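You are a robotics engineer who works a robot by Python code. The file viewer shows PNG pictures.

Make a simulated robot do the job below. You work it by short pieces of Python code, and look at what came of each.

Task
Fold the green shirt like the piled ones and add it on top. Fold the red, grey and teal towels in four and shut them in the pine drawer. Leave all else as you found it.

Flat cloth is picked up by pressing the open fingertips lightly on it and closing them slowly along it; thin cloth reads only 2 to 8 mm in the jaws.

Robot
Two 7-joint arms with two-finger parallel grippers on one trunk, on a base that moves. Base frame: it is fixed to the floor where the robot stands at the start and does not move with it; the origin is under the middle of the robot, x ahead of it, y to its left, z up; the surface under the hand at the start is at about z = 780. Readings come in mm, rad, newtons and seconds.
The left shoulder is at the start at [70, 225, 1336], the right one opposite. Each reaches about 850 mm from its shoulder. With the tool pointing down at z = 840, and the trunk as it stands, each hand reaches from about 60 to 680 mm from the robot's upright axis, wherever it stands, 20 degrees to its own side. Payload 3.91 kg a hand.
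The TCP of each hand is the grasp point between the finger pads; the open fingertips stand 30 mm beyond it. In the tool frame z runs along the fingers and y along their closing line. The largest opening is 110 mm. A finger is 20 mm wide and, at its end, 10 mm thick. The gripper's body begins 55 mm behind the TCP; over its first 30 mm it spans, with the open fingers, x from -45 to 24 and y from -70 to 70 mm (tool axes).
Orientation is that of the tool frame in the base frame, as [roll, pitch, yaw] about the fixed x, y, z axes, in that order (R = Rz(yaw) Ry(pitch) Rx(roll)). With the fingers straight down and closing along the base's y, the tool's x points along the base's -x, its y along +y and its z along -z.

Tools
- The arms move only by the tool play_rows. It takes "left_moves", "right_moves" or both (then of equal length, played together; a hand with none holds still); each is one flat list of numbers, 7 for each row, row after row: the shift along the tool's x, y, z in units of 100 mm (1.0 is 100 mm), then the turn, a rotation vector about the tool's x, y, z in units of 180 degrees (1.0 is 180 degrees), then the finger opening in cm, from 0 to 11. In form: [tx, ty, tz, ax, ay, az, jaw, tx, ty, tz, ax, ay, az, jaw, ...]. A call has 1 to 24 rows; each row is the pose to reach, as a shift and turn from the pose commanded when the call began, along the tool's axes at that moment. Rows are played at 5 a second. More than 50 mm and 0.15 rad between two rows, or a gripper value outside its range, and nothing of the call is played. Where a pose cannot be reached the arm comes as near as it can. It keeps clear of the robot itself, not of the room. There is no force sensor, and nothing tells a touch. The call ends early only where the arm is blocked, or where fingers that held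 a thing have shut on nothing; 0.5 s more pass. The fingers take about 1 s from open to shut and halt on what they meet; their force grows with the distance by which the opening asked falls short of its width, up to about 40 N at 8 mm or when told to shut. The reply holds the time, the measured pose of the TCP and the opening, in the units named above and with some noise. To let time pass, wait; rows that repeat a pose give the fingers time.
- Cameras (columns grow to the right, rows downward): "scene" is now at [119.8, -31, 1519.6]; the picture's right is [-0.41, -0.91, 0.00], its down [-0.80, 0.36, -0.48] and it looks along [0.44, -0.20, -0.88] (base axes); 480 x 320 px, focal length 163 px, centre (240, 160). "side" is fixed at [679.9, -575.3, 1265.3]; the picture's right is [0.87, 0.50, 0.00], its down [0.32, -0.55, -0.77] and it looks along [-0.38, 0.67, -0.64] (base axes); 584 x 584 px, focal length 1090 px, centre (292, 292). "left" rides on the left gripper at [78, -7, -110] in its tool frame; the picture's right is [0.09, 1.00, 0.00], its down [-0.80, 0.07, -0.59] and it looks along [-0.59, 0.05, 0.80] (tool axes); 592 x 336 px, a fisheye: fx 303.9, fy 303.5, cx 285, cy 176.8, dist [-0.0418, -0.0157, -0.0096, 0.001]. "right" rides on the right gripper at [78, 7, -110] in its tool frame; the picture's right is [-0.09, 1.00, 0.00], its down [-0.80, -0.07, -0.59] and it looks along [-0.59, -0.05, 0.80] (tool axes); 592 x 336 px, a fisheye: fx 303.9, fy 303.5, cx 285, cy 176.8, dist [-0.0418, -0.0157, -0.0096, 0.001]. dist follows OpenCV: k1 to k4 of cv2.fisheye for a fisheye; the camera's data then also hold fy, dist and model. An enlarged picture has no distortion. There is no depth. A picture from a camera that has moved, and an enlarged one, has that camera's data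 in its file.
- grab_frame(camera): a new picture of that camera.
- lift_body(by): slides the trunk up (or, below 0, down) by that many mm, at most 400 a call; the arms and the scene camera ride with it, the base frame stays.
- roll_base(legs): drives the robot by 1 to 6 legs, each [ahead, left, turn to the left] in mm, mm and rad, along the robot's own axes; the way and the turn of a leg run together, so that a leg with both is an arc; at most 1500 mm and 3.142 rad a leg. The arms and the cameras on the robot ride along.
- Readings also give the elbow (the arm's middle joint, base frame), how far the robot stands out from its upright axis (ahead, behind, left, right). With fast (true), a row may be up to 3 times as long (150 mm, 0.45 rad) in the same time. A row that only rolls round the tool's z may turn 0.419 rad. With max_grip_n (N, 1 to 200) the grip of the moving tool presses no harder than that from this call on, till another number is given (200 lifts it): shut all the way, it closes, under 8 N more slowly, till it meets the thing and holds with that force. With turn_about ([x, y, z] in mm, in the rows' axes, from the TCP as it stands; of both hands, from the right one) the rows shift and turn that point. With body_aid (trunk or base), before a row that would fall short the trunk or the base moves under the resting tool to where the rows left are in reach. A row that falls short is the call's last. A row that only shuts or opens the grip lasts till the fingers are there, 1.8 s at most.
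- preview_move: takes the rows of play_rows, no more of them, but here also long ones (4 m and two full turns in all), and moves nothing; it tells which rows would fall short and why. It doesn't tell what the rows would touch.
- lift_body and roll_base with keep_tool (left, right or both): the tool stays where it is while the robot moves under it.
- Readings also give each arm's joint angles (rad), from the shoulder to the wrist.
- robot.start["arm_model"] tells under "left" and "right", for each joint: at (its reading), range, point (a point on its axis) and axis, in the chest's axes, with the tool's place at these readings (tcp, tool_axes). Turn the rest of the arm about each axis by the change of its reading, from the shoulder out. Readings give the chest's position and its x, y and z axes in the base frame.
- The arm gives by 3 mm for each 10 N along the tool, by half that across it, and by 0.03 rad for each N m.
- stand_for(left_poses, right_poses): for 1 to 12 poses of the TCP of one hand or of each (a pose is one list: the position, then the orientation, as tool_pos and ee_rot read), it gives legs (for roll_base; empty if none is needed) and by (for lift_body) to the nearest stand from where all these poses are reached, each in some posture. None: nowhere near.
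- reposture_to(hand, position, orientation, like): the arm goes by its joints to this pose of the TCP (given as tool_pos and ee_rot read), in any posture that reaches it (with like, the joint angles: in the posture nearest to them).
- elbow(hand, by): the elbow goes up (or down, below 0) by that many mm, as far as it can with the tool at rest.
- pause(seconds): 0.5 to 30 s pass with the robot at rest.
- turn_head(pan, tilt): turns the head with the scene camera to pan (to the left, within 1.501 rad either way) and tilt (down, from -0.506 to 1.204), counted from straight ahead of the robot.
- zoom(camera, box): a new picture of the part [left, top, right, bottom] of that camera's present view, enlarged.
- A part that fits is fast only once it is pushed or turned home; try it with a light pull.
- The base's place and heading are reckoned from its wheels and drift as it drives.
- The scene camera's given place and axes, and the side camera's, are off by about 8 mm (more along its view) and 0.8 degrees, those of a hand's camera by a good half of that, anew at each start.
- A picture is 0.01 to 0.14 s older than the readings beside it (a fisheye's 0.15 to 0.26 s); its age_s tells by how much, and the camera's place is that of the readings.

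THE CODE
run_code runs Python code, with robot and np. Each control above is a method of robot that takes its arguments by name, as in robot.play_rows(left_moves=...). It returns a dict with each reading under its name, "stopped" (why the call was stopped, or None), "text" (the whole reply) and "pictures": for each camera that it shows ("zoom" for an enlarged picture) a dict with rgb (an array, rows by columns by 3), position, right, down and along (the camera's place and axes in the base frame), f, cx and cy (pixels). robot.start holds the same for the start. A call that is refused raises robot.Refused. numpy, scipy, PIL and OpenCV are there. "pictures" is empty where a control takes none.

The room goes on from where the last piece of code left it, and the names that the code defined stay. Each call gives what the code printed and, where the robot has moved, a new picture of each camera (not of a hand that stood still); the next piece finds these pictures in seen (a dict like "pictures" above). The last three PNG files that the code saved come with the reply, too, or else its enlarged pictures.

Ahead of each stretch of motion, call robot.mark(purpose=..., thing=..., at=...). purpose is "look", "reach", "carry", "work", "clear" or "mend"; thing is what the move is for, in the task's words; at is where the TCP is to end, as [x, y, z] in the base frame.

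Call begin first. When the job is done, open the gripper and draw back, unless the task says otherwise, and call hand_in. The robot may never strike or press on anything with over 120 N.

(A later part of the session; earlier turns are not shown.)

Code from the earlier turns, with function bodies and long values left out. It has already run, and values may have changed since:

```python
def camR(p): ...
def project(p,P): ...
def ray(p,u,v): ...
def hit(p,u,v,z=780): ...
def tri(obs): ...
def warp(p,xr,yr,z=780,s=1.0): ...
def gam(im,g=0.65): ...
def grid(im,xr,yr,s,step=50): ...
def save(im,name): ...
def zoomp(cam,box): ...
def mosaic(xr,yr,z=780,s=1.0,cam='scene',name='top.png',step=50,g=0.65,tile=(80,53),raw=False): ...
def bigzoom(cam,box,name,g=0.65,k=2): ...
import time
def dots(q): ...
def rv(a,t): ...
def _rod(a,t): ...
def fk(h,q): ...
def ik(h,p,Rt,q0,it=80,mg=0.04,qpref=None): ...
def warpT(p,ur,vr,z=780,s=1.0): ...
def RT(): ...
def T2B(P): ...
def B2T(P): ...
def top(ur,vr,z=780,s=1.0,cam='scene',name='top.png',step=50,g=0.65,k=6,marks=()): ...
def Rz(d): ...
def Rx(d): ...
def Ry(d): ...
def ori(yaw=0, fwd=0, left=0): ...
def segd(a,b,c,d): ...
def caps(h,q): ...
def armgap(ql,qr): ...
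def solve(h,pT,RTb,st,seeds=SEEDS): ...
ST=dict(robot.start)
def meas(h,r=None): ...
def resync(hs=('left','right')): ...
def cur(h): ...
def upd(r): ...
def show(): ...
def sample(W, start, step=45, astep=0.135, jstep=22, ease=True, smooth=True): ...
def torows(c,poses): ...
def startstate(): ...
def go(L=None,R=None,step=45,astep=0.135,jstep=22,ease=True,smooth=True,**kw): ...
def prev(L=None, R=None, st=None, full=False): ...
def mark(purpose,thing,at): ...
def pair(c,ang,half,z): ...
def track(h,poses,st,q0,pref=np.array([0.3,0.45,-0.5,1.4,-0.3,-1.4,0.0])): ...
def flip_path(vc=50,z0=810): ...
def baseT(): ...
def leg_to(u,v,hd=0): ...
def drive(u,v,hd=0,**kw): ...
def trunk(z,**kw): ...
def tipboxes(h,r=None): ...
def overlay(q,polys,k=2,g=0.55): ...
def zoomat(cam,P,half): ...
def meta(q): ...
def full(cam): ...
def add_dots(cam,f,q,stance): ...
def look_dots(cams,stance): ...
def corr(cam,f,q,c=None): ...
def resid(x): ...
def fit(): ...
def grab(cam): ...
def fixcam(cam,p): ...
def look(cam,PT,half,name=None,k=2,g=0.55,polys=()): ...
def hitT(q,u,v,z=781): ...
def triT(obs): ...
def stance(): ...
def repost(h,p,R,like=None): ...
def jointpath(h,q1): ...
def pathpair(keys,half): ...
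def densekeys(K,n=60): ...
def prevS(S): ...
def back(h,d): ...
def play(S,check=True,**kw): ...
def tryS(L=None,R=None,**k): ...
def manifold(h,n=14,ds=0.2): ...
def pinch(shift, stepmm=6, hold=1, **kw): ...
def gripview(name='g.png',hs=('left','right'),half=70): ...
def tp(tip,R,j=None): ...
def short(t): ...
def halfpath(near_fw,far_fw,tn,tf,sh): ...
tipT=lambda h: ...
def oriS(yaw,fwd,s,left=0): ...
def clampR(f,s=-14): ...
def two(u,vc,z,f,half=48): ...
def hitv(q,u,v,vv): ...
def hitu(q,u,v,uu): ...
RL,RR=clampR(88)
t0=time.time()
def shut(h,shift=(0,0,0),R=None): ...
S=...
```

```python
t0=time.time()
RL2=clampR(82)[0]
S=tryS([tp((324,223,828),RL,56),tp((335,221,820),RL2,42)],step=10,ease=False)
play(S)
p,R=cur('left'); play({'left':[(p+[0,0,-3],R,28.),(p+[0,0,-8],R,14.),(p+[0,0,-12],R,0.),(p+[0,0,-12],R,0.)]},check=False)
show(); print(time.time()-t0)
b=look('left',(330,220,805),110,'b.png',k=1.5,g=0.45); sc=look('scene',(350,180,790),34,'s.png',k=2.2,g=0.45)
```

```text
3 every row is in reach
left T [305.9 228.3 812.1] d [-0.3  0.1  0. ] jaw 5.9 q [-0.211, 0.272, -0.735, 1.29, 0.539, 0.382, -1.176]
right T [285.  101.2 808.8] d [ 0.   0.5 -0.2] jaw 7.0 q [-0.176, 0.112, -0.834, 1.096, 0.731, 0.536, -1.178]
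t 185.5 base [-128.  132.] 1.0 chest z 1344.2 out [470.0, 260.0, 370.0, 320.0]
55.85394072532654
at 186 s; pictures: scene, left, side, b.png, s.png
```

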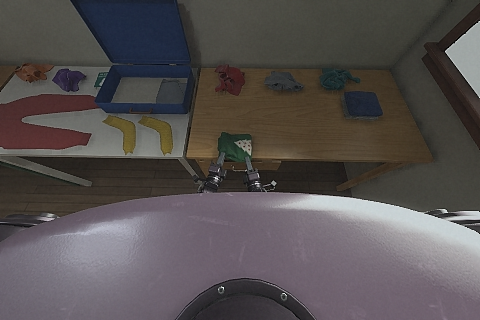

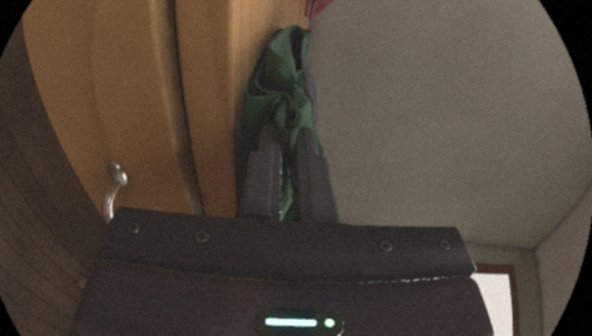

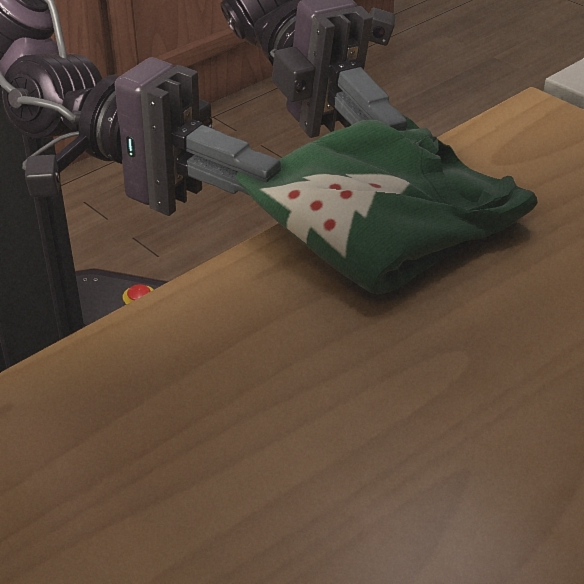

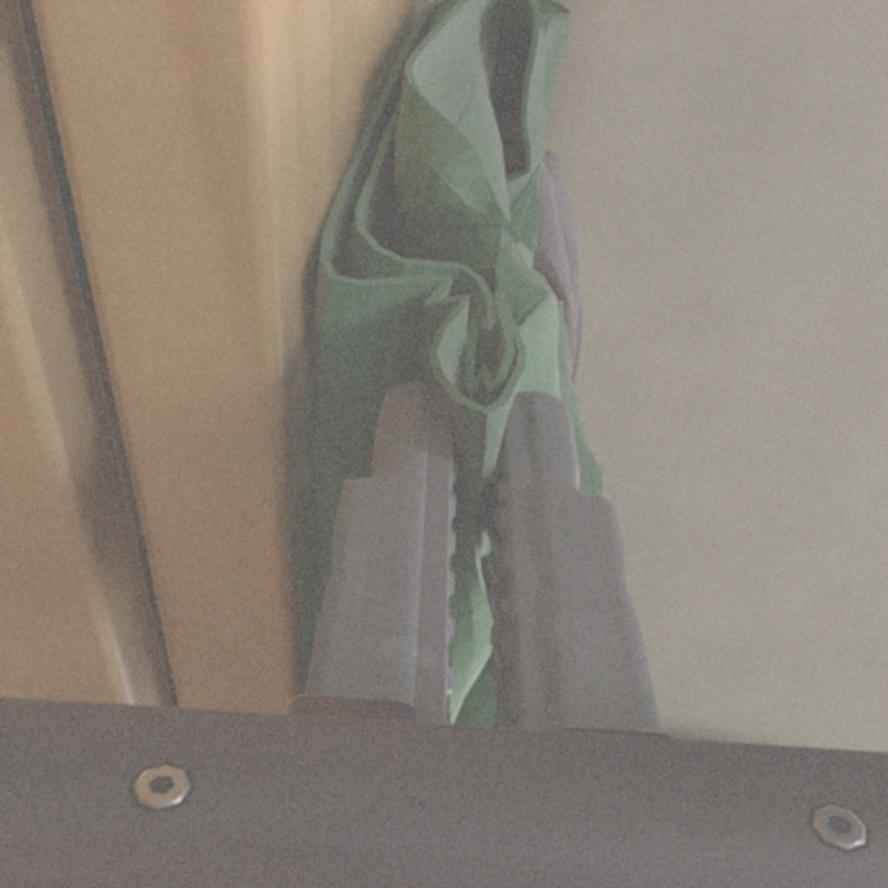

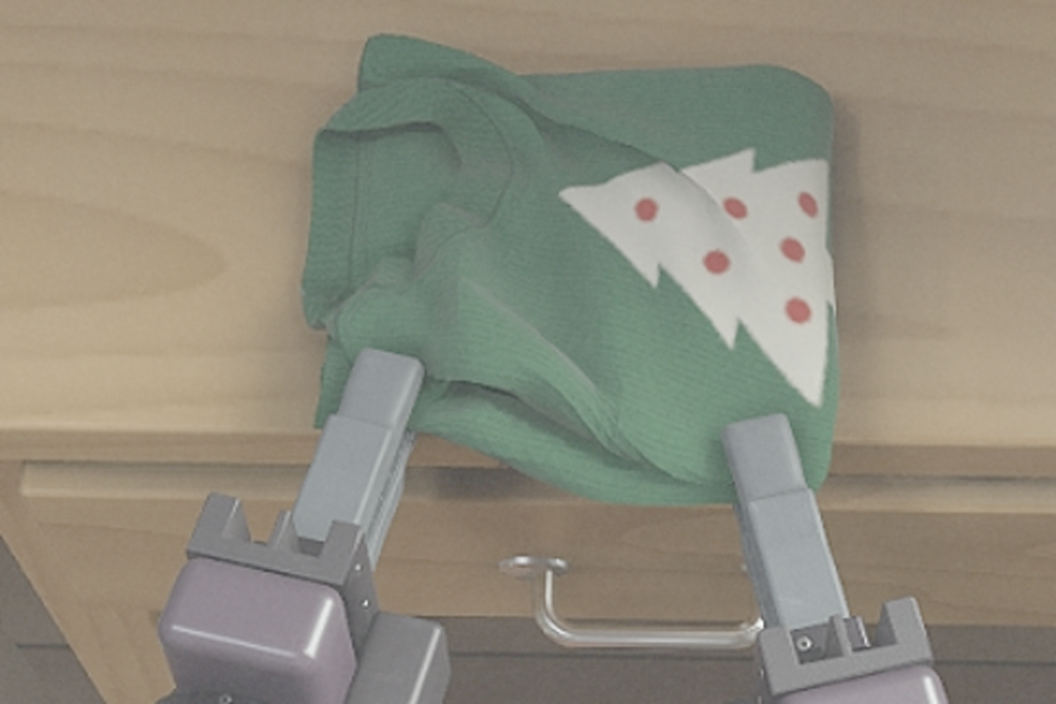

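```python
t0=time.time()
RLb,RRb=clampR(72)
S=tryS([tp((316,224,812),clampR(82)[0]),tp((314,226,832),clampR(76)[0]),tp((322,226,862),RLb)],[tp((314,108,812),clampR(84)[1]),tp((318,108,832),clampR(77)[1]),tp((328,108,862),RRb)],step=14)
play(S); show(); print(time.time()-t0)
b=look('left',(340,220,835),110,'b.png',k=1.5,g=0.45); sc=look('scene',(360,180,820),34,'s.png',k=2.2,g=0.45)
```

```text
7 every row is in reach
left T [294.3 232.9 871.3] d [-0.1 -0.3  0.3] jaw 5.9 q [-0.332, 0.433, -0.705, 1.714, 0.475, -0.003, -1.223]
right T [299.8 101.4 872. ] d [-0.6  0.6  1. ] jaw 7.0 q [-0.241, 0.305, -0.845, 1.632, 0.606, -0.045, -1.286]
t 187.5 base [-128.  132.] 1.0 chest z 1343.7 out [460.0, 260.0, 420.0, 380.0]
50.59045720100403
at 189 s; pictures: scene, right, left, side, b.png, s.png
```

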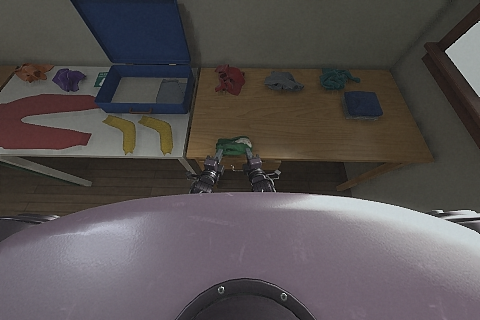

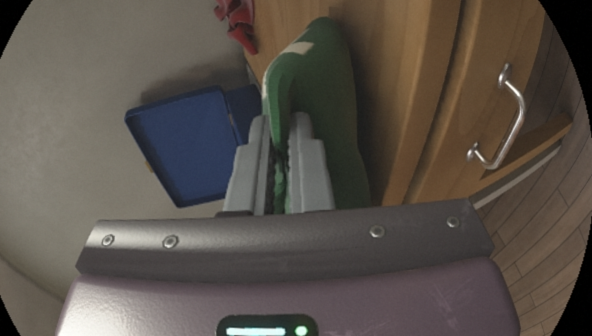

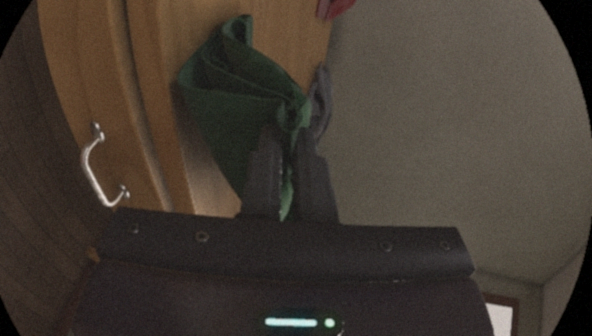

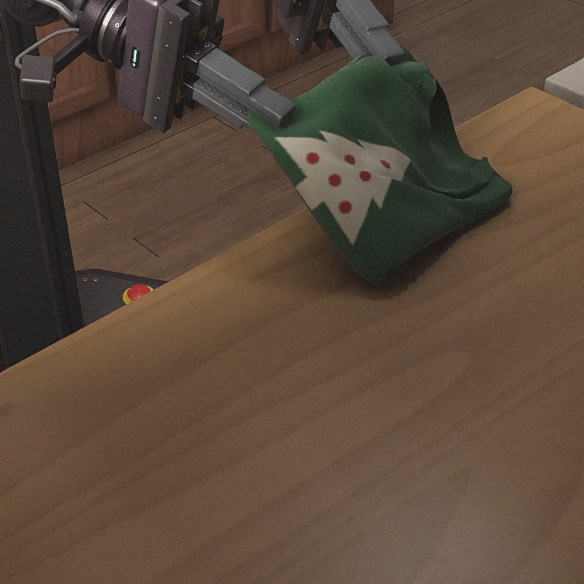

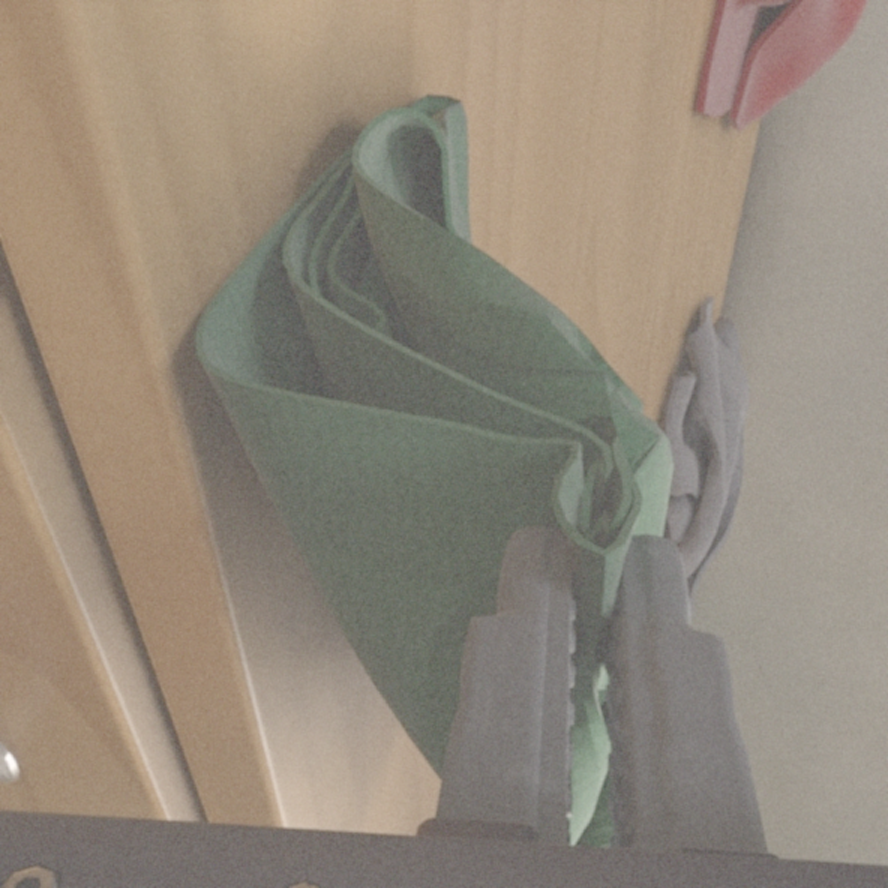

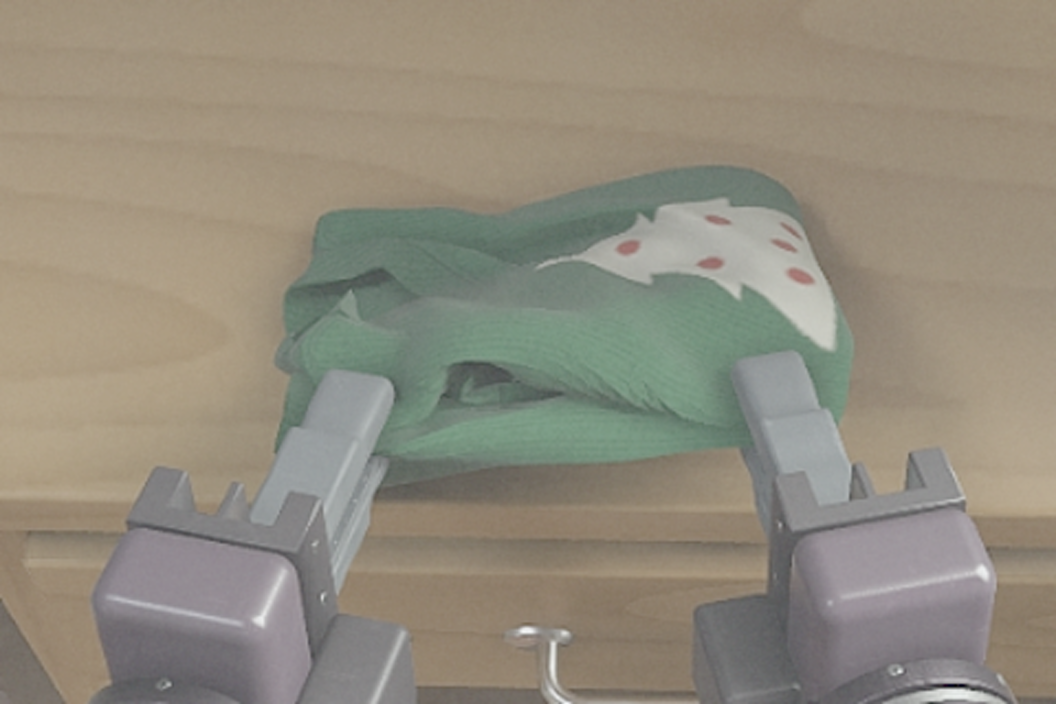

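```python
t0=time.time()
def two(u,vc,z,f,half=59,du=-4):
    RL,RR=clampR(f); return tp((u+du,vc+half,z),RL),tp((u,vc-half,z),RR)
seq=[two(350,167,925,55),two(375,167,1005,38)]
S=tryS([s[0] for s in seq],[s[1] for s in seq],step=28)
play(S); show(); print(time.time()-t0)
lay=[two(640,-557,1005,38),two(735,-557,985,40),two(680,-557,900,52),two(600,-557,838,68),two(555,-557,850,68)]
for st in [(70,-330,-20,1344),(120,-380,-15,1344),(140,-420,-10,1344),(100,-350,-20,1300)]:
    print(st,short(prev([s[0] for s in lay],[s[1] for s in lay],st)))
b=look('left',(380,220,930),140,'b.png',k=1.4,g=0.45); c=look('right',(380,110,930),140,'c.png',k=1.4,g=0.45)
```

```text
7 every row is in reach
left T [ 353.6  234.  1028.2] d [0.6 0.8 0.3] jaw 5.9 q [-0.082, 0.04, -0.113, 2.117, -0.757, -1.265, -0.733]
right T [ 356.4  100.8 1028.1] d [-0.7  0.1  0.2] jaw 6.6 q [-0.037, 0.11, -0.52, 2.079, 0.168, -1.297, -1.269]
t 191.2 base [-128.  132.] 1.0 chest z 1344.0 out [520.0, 260.0, 290.0, 320.0]
64.66288542747498
(70, -330, -20, 1344) OK
(120, -380, -15, 1344) OK
(140, -420, -10, 1344) OK
(100, -350, -20, 1300) OK
at 193 s; pictures: scene, right, left, side, b.png, c.png
```

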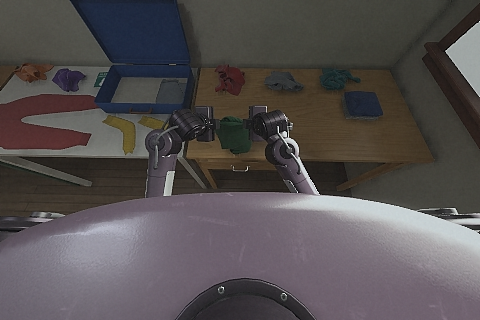

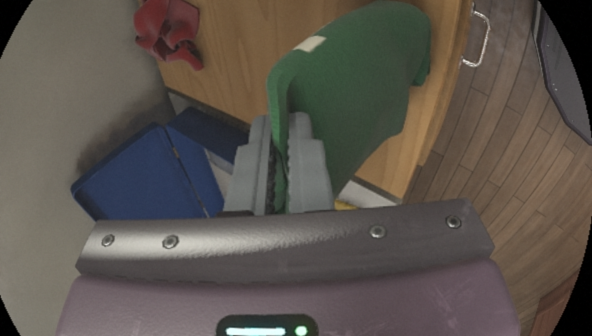

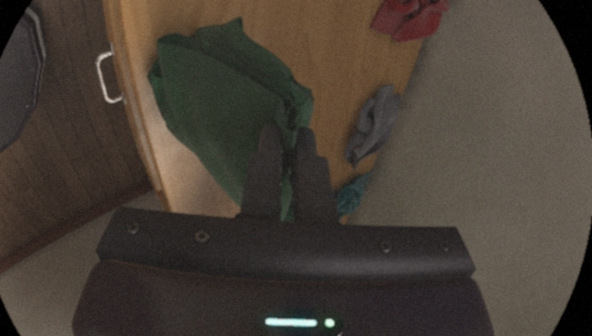

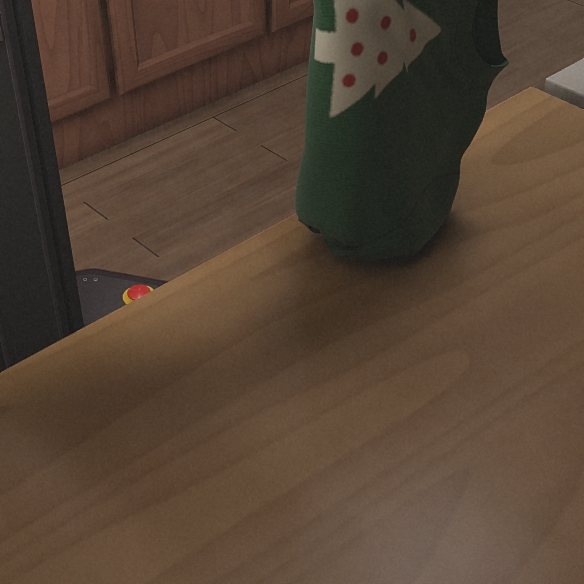

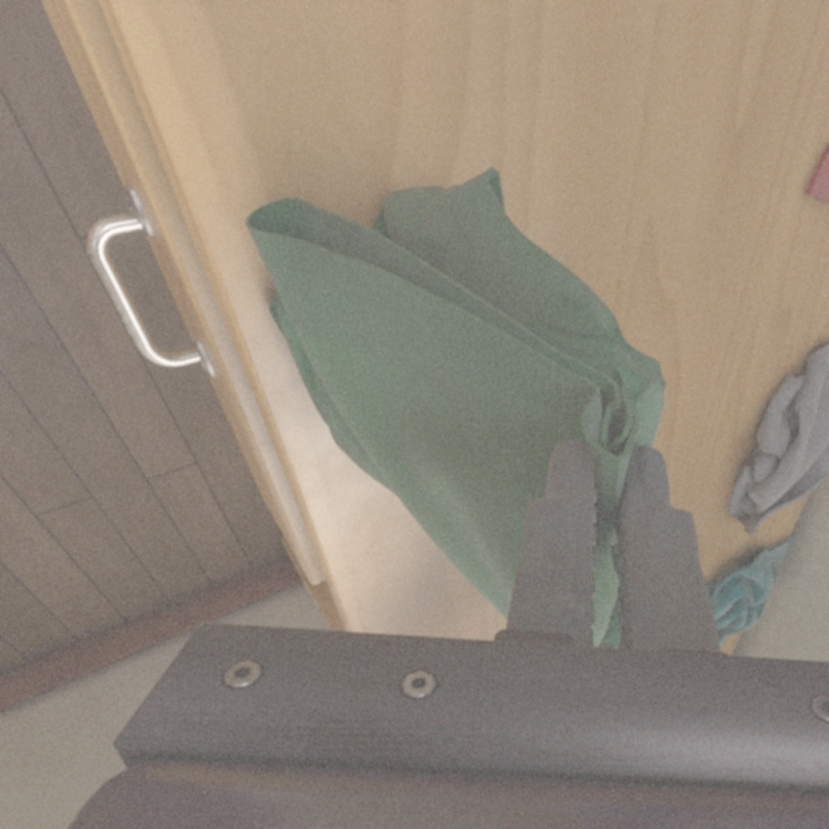

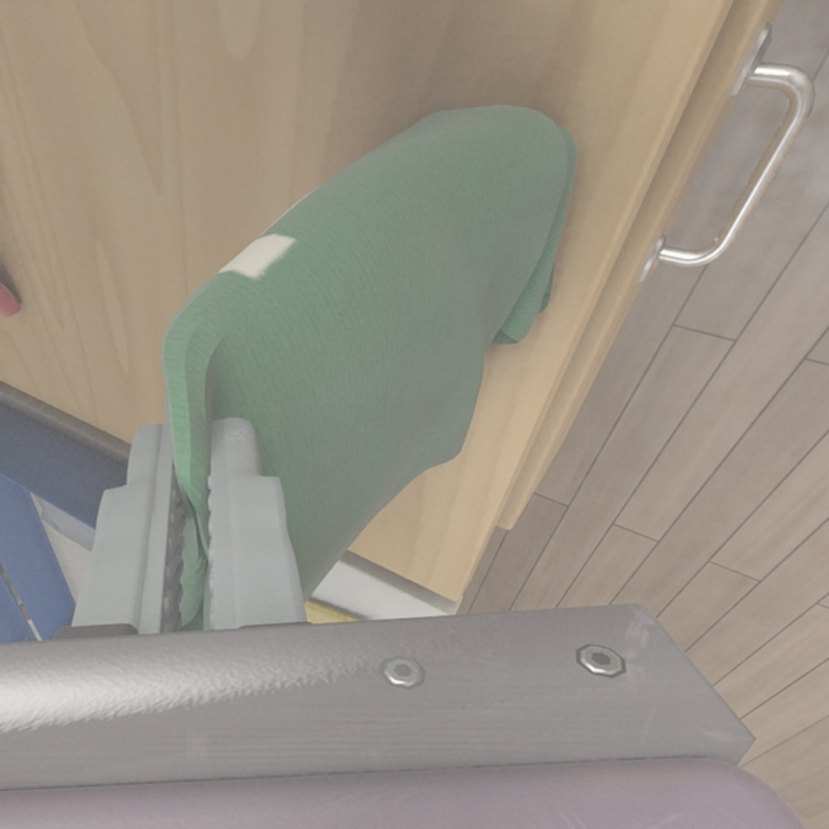

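```python
a=look('side',(385,165,850),170,'a.png',k=1.7,g=0.45); sc=look('scene',(370,165,900),30,'s.png',k=2.2,g=0.45)
b=look('left',(380,200,850),70,'b.png',k=1.6,g=0.45)
for x in[(0,0)]: pass
```

```text
at 193 s; pictures: a.png, s.png, b.png
```

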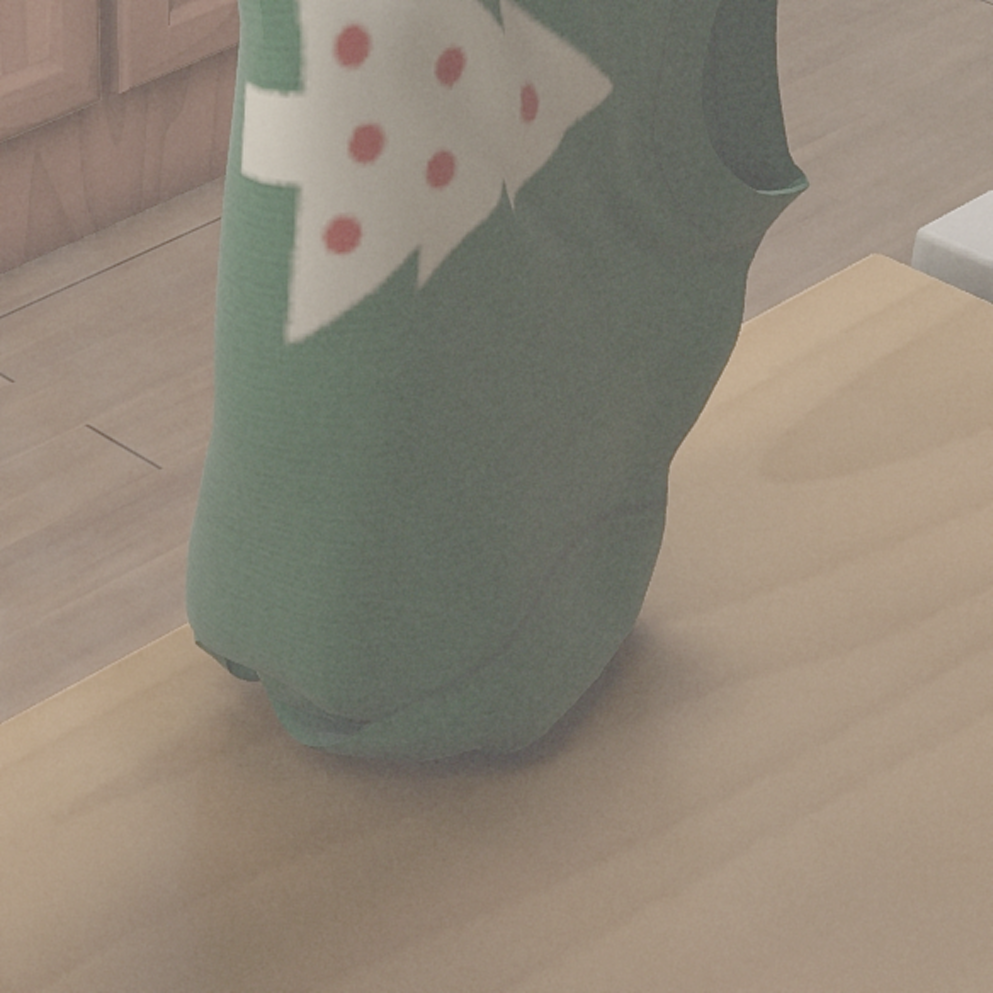

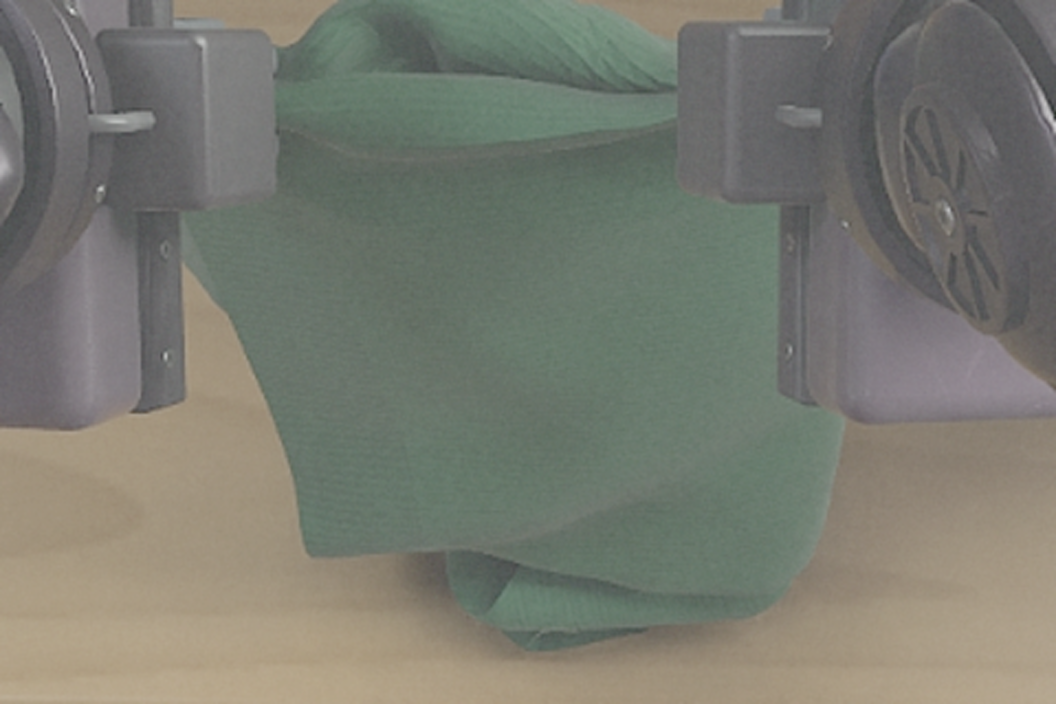

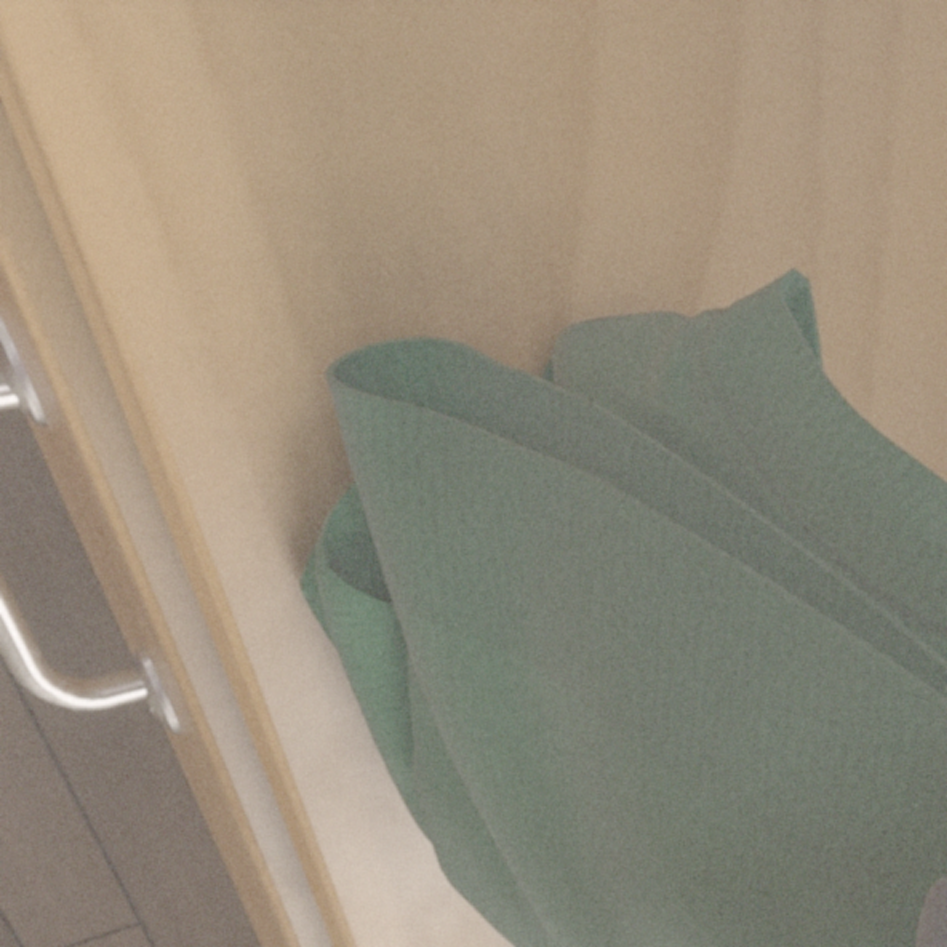

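```python
t0=time.time()
mark('mend','green shirt',(290,167,818))
seq=[two(450,167,1012,40),two(520,167,1008,42),two(470,167,940,50),two(380,167,855,68),two(318,167,812,82)]
S=tryS([s[0] for s in seq],[s[1] for s in seq],step=32)
play(S); show(); print(time.time()-t0)
sc=look('scene',(400,170,790),44,'s.png',k=2.4,g=0.45); b=look('left',(315,185,812),110,'b.png',k=1.4,g=0.45)
```

```text
15 every row is in reach
left T [284.4 233.1 815.8] d [-0.8 -0.1 -0.3] jaw 5.9 q [-0.286, 0.29, -0.702, 1.356, 0.524, 0.398, -1.215]
right T [289.  101.2 816.4] d [-0.1  0.5  0.3] jaw 6.6 q [-0.309, 0.077, -0.607, 1.297, 0.421, 0.438, -1.421]
t 196.4 base [-128.  132.] 1.0 chest z 1343.5 out [450.0, 260.0, 380.0, 310.0]
98.2288920879364
at 198 s; pictures: scene, right, left, side, s.png, b.png
```

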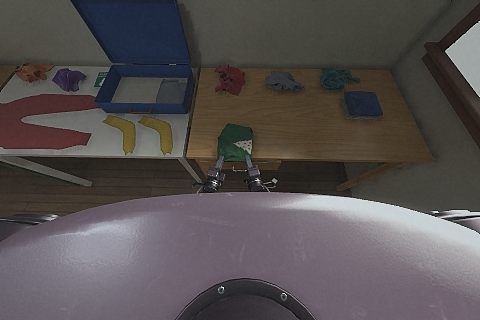

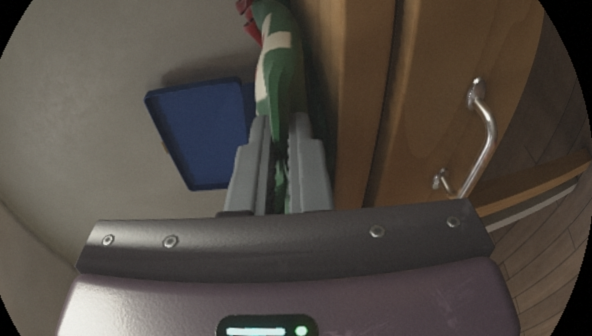

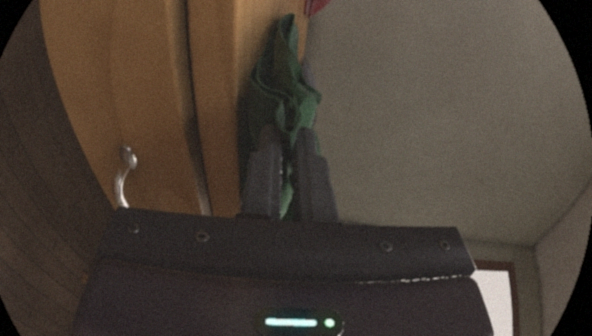

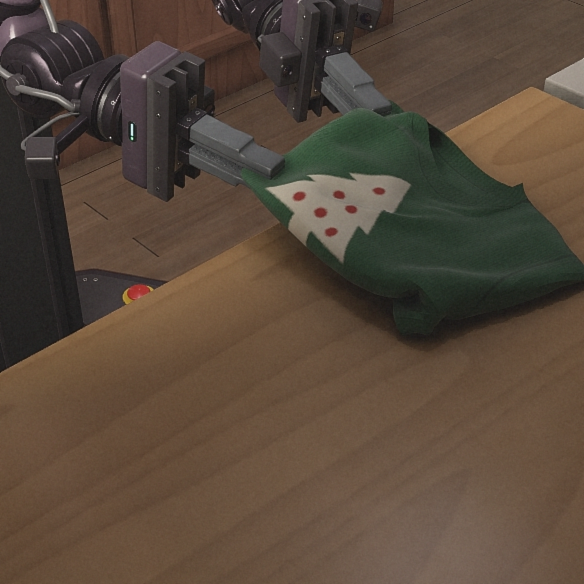

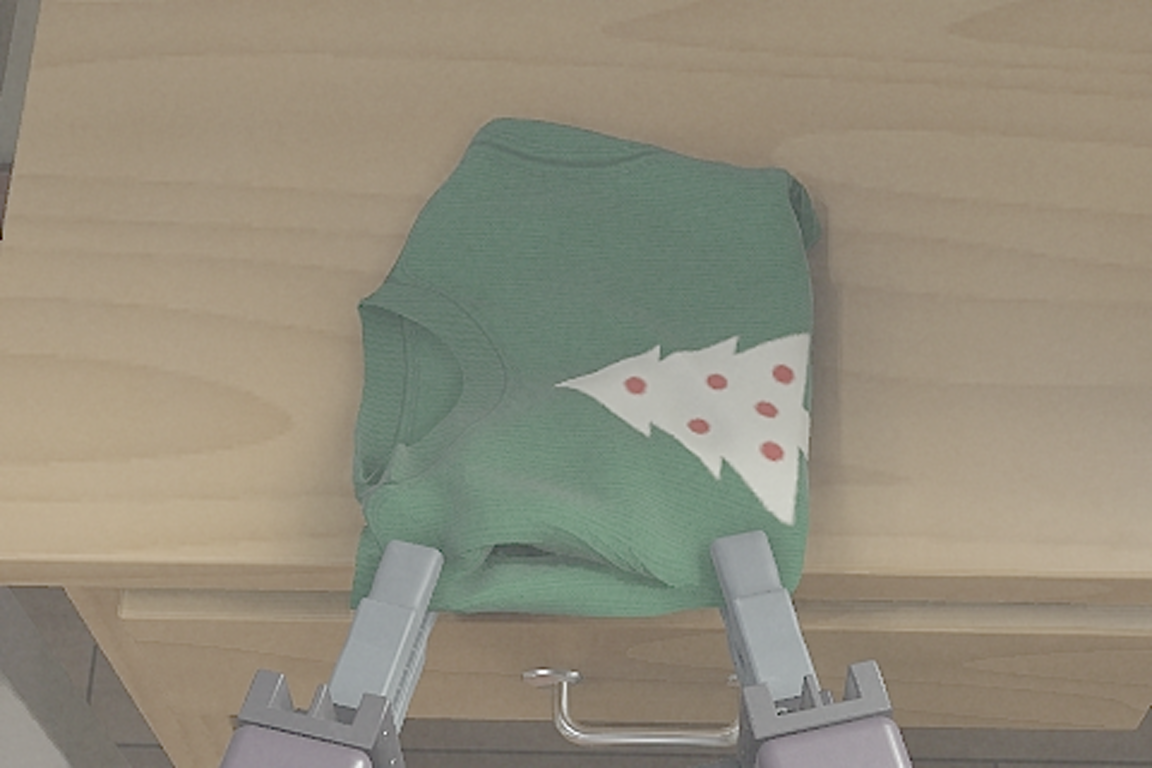

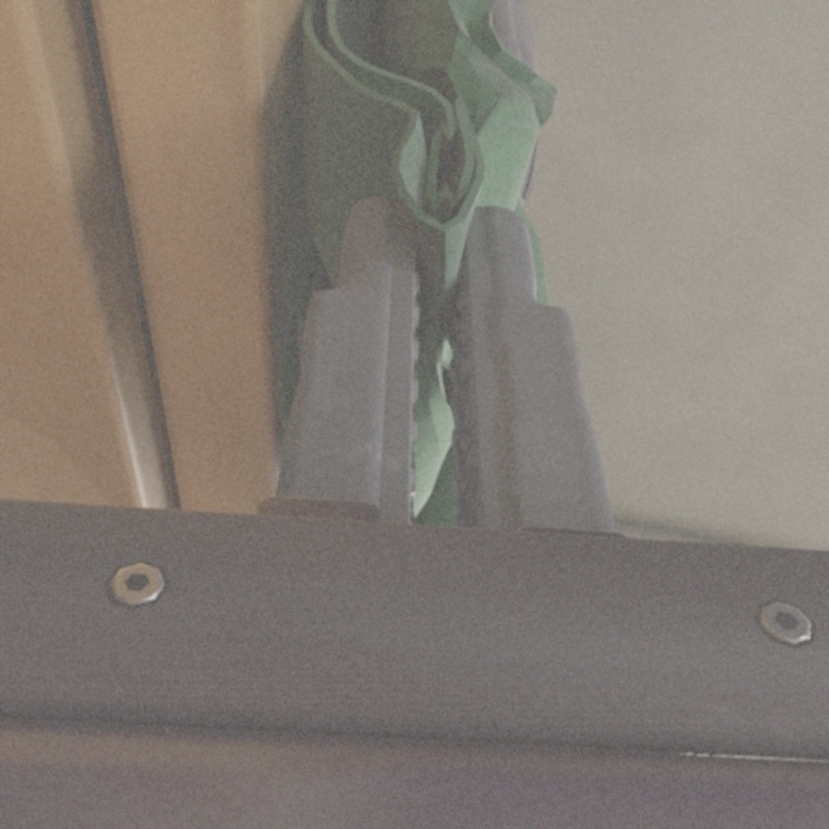

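```python
import inspect
show()
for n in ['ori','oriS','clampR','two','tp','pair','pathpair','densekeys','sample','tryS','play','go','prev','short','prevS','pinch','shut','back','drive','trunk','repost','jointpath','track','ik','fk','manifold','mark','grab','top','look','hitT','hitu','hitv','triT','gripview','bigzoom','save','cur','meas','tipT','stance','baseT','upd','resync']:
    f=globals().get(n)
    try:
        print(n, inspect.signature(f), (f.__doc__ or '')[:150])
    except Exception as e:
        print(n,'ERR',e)
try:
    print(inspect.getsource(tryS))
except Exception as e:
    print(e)
```

```text
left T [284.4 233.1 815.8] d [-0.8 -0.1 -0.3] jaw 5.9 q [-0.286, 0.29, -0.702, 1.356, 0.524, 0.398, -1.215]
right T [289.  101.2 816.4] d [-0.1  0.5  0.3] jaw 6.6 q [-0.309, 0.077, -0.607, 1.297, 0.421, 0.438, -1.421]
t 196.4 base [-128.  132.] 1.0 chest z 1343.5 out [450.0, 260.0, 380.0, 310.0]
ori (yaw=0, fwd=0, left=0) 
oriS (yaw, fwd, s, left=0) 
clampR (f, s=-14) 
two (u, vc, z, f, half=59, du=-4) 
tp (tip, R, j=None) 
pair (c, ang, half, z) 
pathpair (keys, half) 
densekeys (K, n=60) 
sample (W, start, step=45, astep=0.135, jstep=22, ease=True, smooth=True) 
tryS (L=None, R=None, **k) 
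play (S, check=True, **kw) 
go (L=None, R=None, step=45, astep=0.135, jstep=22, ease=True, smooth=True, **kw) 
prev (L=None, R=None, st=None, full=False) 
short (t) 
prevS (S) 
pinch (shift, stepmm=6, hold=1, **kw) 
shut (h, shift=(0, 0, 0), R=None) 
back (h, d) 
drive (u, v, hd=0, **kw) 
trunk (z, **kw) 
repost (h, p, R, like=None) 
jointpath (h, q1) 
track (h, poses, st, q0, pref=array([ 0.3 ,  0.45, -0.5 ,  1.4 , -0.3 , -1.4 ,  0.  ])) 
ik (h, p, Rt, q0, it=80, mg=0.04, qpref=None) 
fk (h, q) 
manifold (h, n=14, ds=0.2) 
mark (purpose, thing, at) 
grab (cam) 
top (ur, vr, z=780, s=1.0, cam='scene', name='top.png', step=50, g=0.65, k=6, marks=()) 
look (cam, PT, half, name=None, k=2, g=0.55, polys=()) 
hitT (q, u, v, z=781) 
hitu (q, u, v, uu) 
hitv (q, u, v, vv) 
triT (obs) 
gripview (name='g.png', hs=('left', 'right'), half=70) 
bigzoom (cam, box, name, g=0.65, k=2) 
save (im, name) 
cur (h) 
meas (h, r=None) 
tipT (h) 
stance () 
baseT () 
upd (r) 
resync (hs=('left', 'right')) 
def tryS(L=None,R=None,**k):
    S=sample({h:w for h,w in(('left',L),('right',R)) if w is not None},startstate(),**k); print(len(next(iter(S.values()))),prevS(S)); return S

at 198 s; pictures: none, as the robot has not moved
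```

```python
from PIL import Image
qs=grab('scene'); Image.fromarray(qs['rgb']).resize((1440,960),Image.LANCZOS).save('sc.png')
qd=grab('side'); Image.fromarray(qd['rgb']).resize((1168,1168),Image.LANCZOS).save('sd.png')
top((250,1000),(-850,450),s=1.0,name='top.png')
```

```text
at 198 s; pictures: sc.png, sd.png, top.png
```

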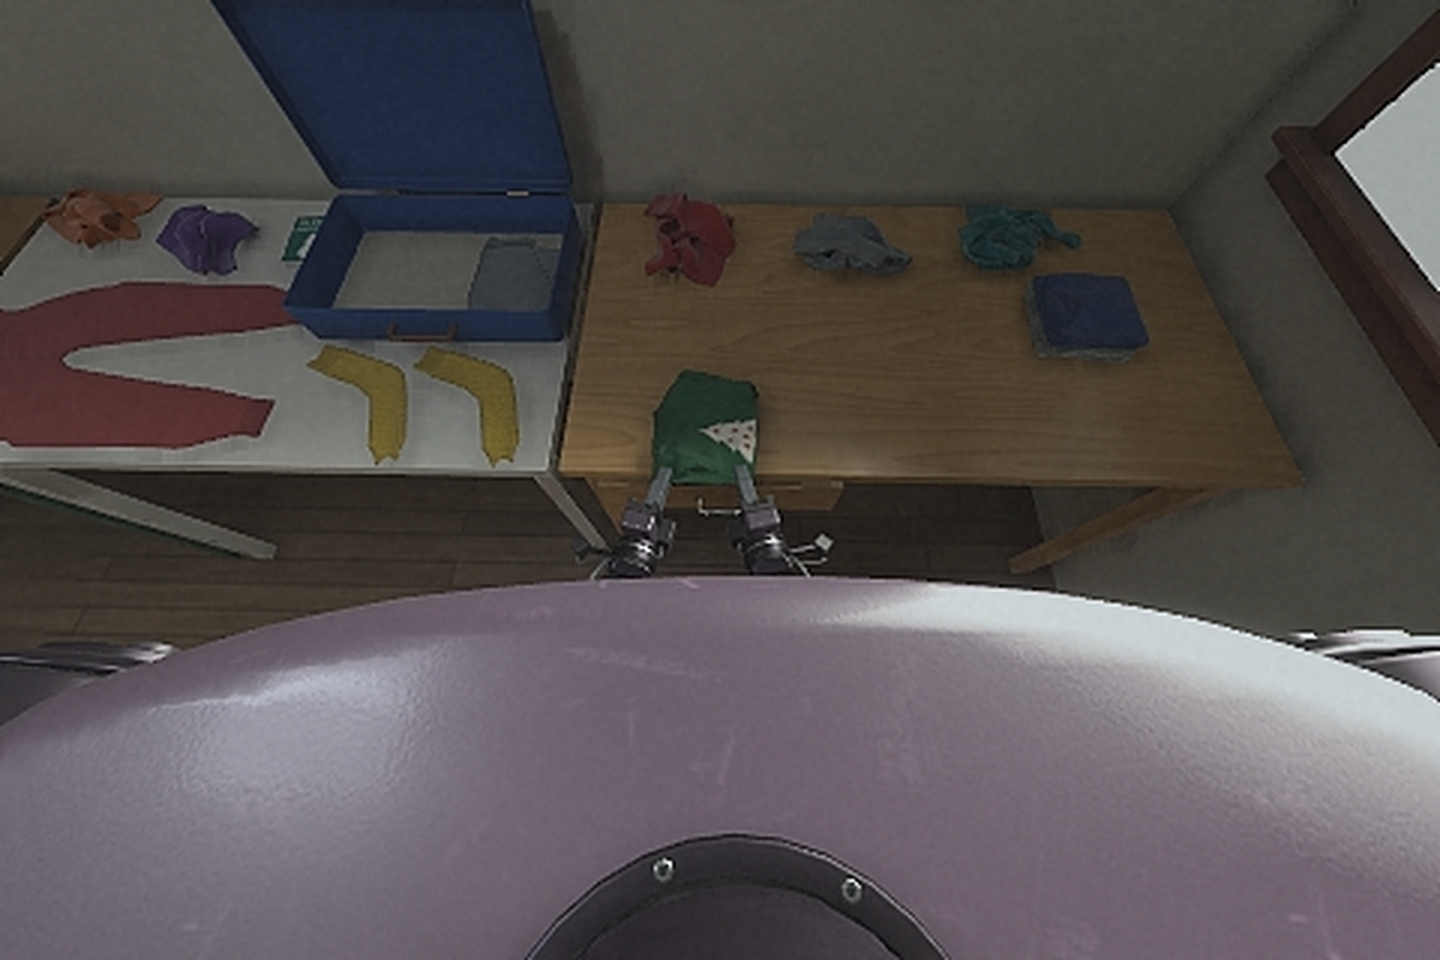

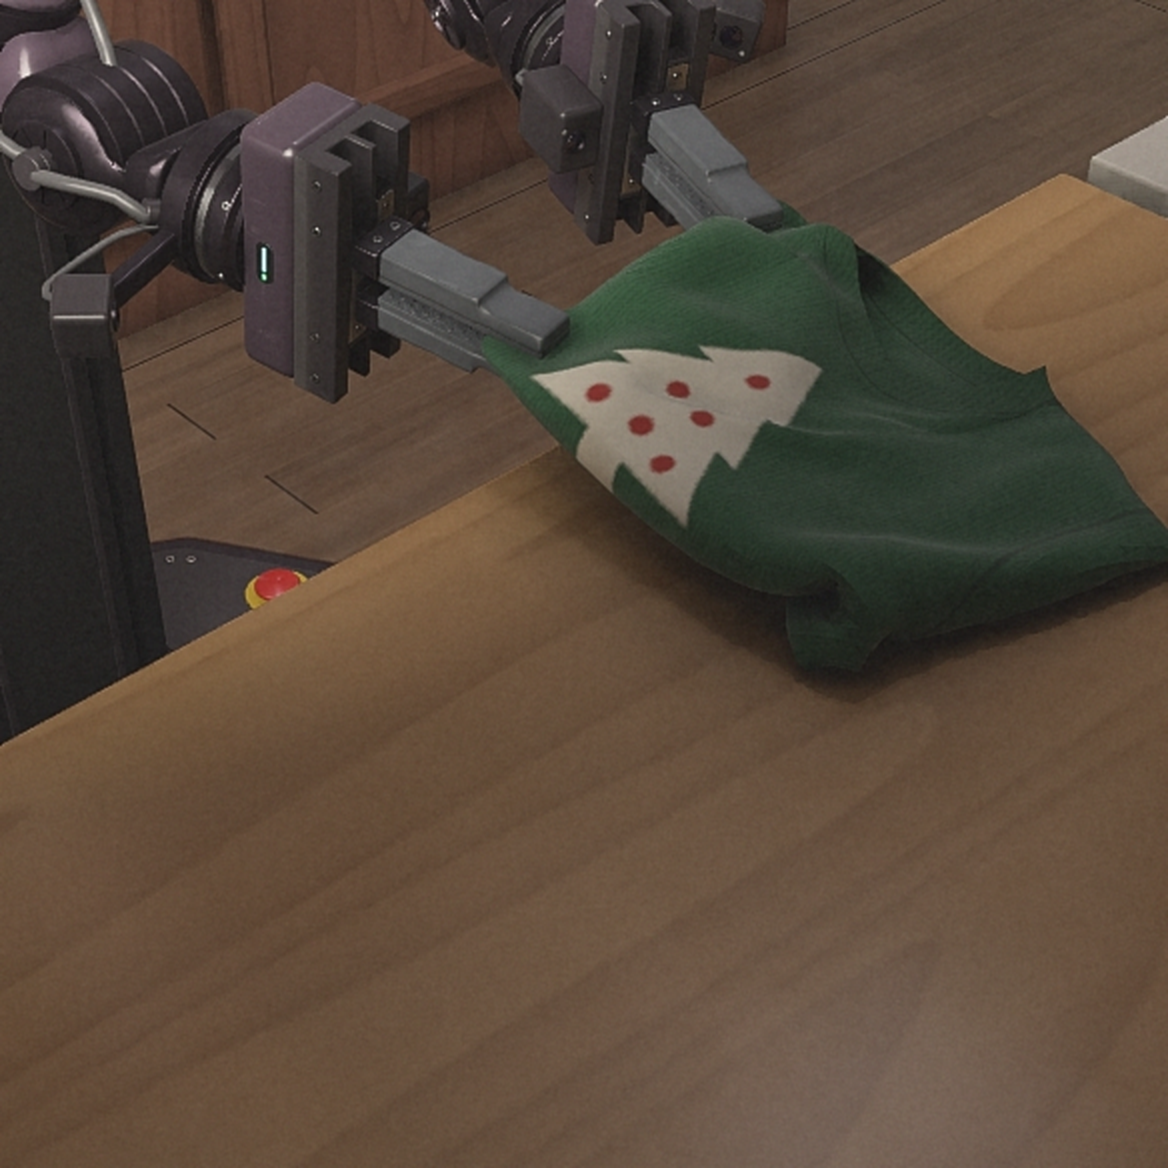

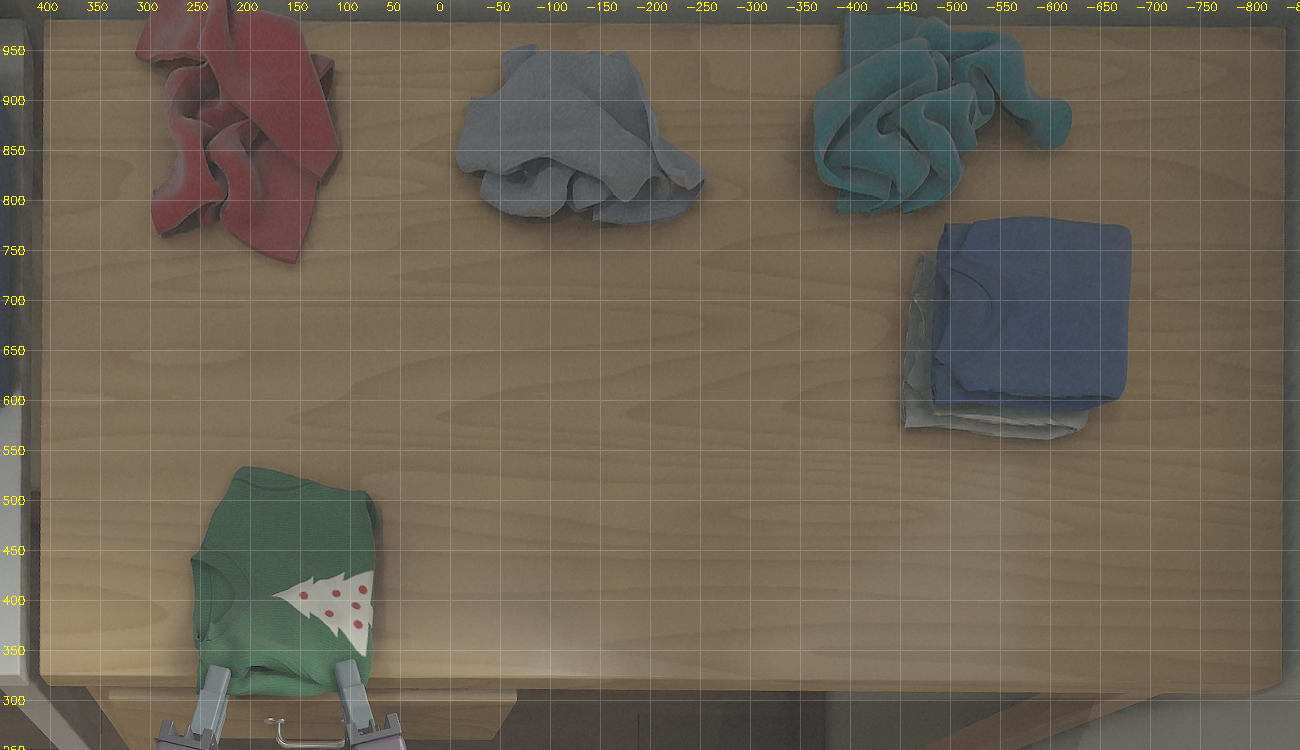

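```python
a=look('left',[310,175,810],110,k=2); b=look('right',[310,175,810],110,k=2)
save(a['im'],'l.png'); save(b['im'],'r.png')
c=look('scene',[380,170,800],45,name='s.png',k=3)
```

```text
at 198 s; pictures: l.png, r.png, s.png
```

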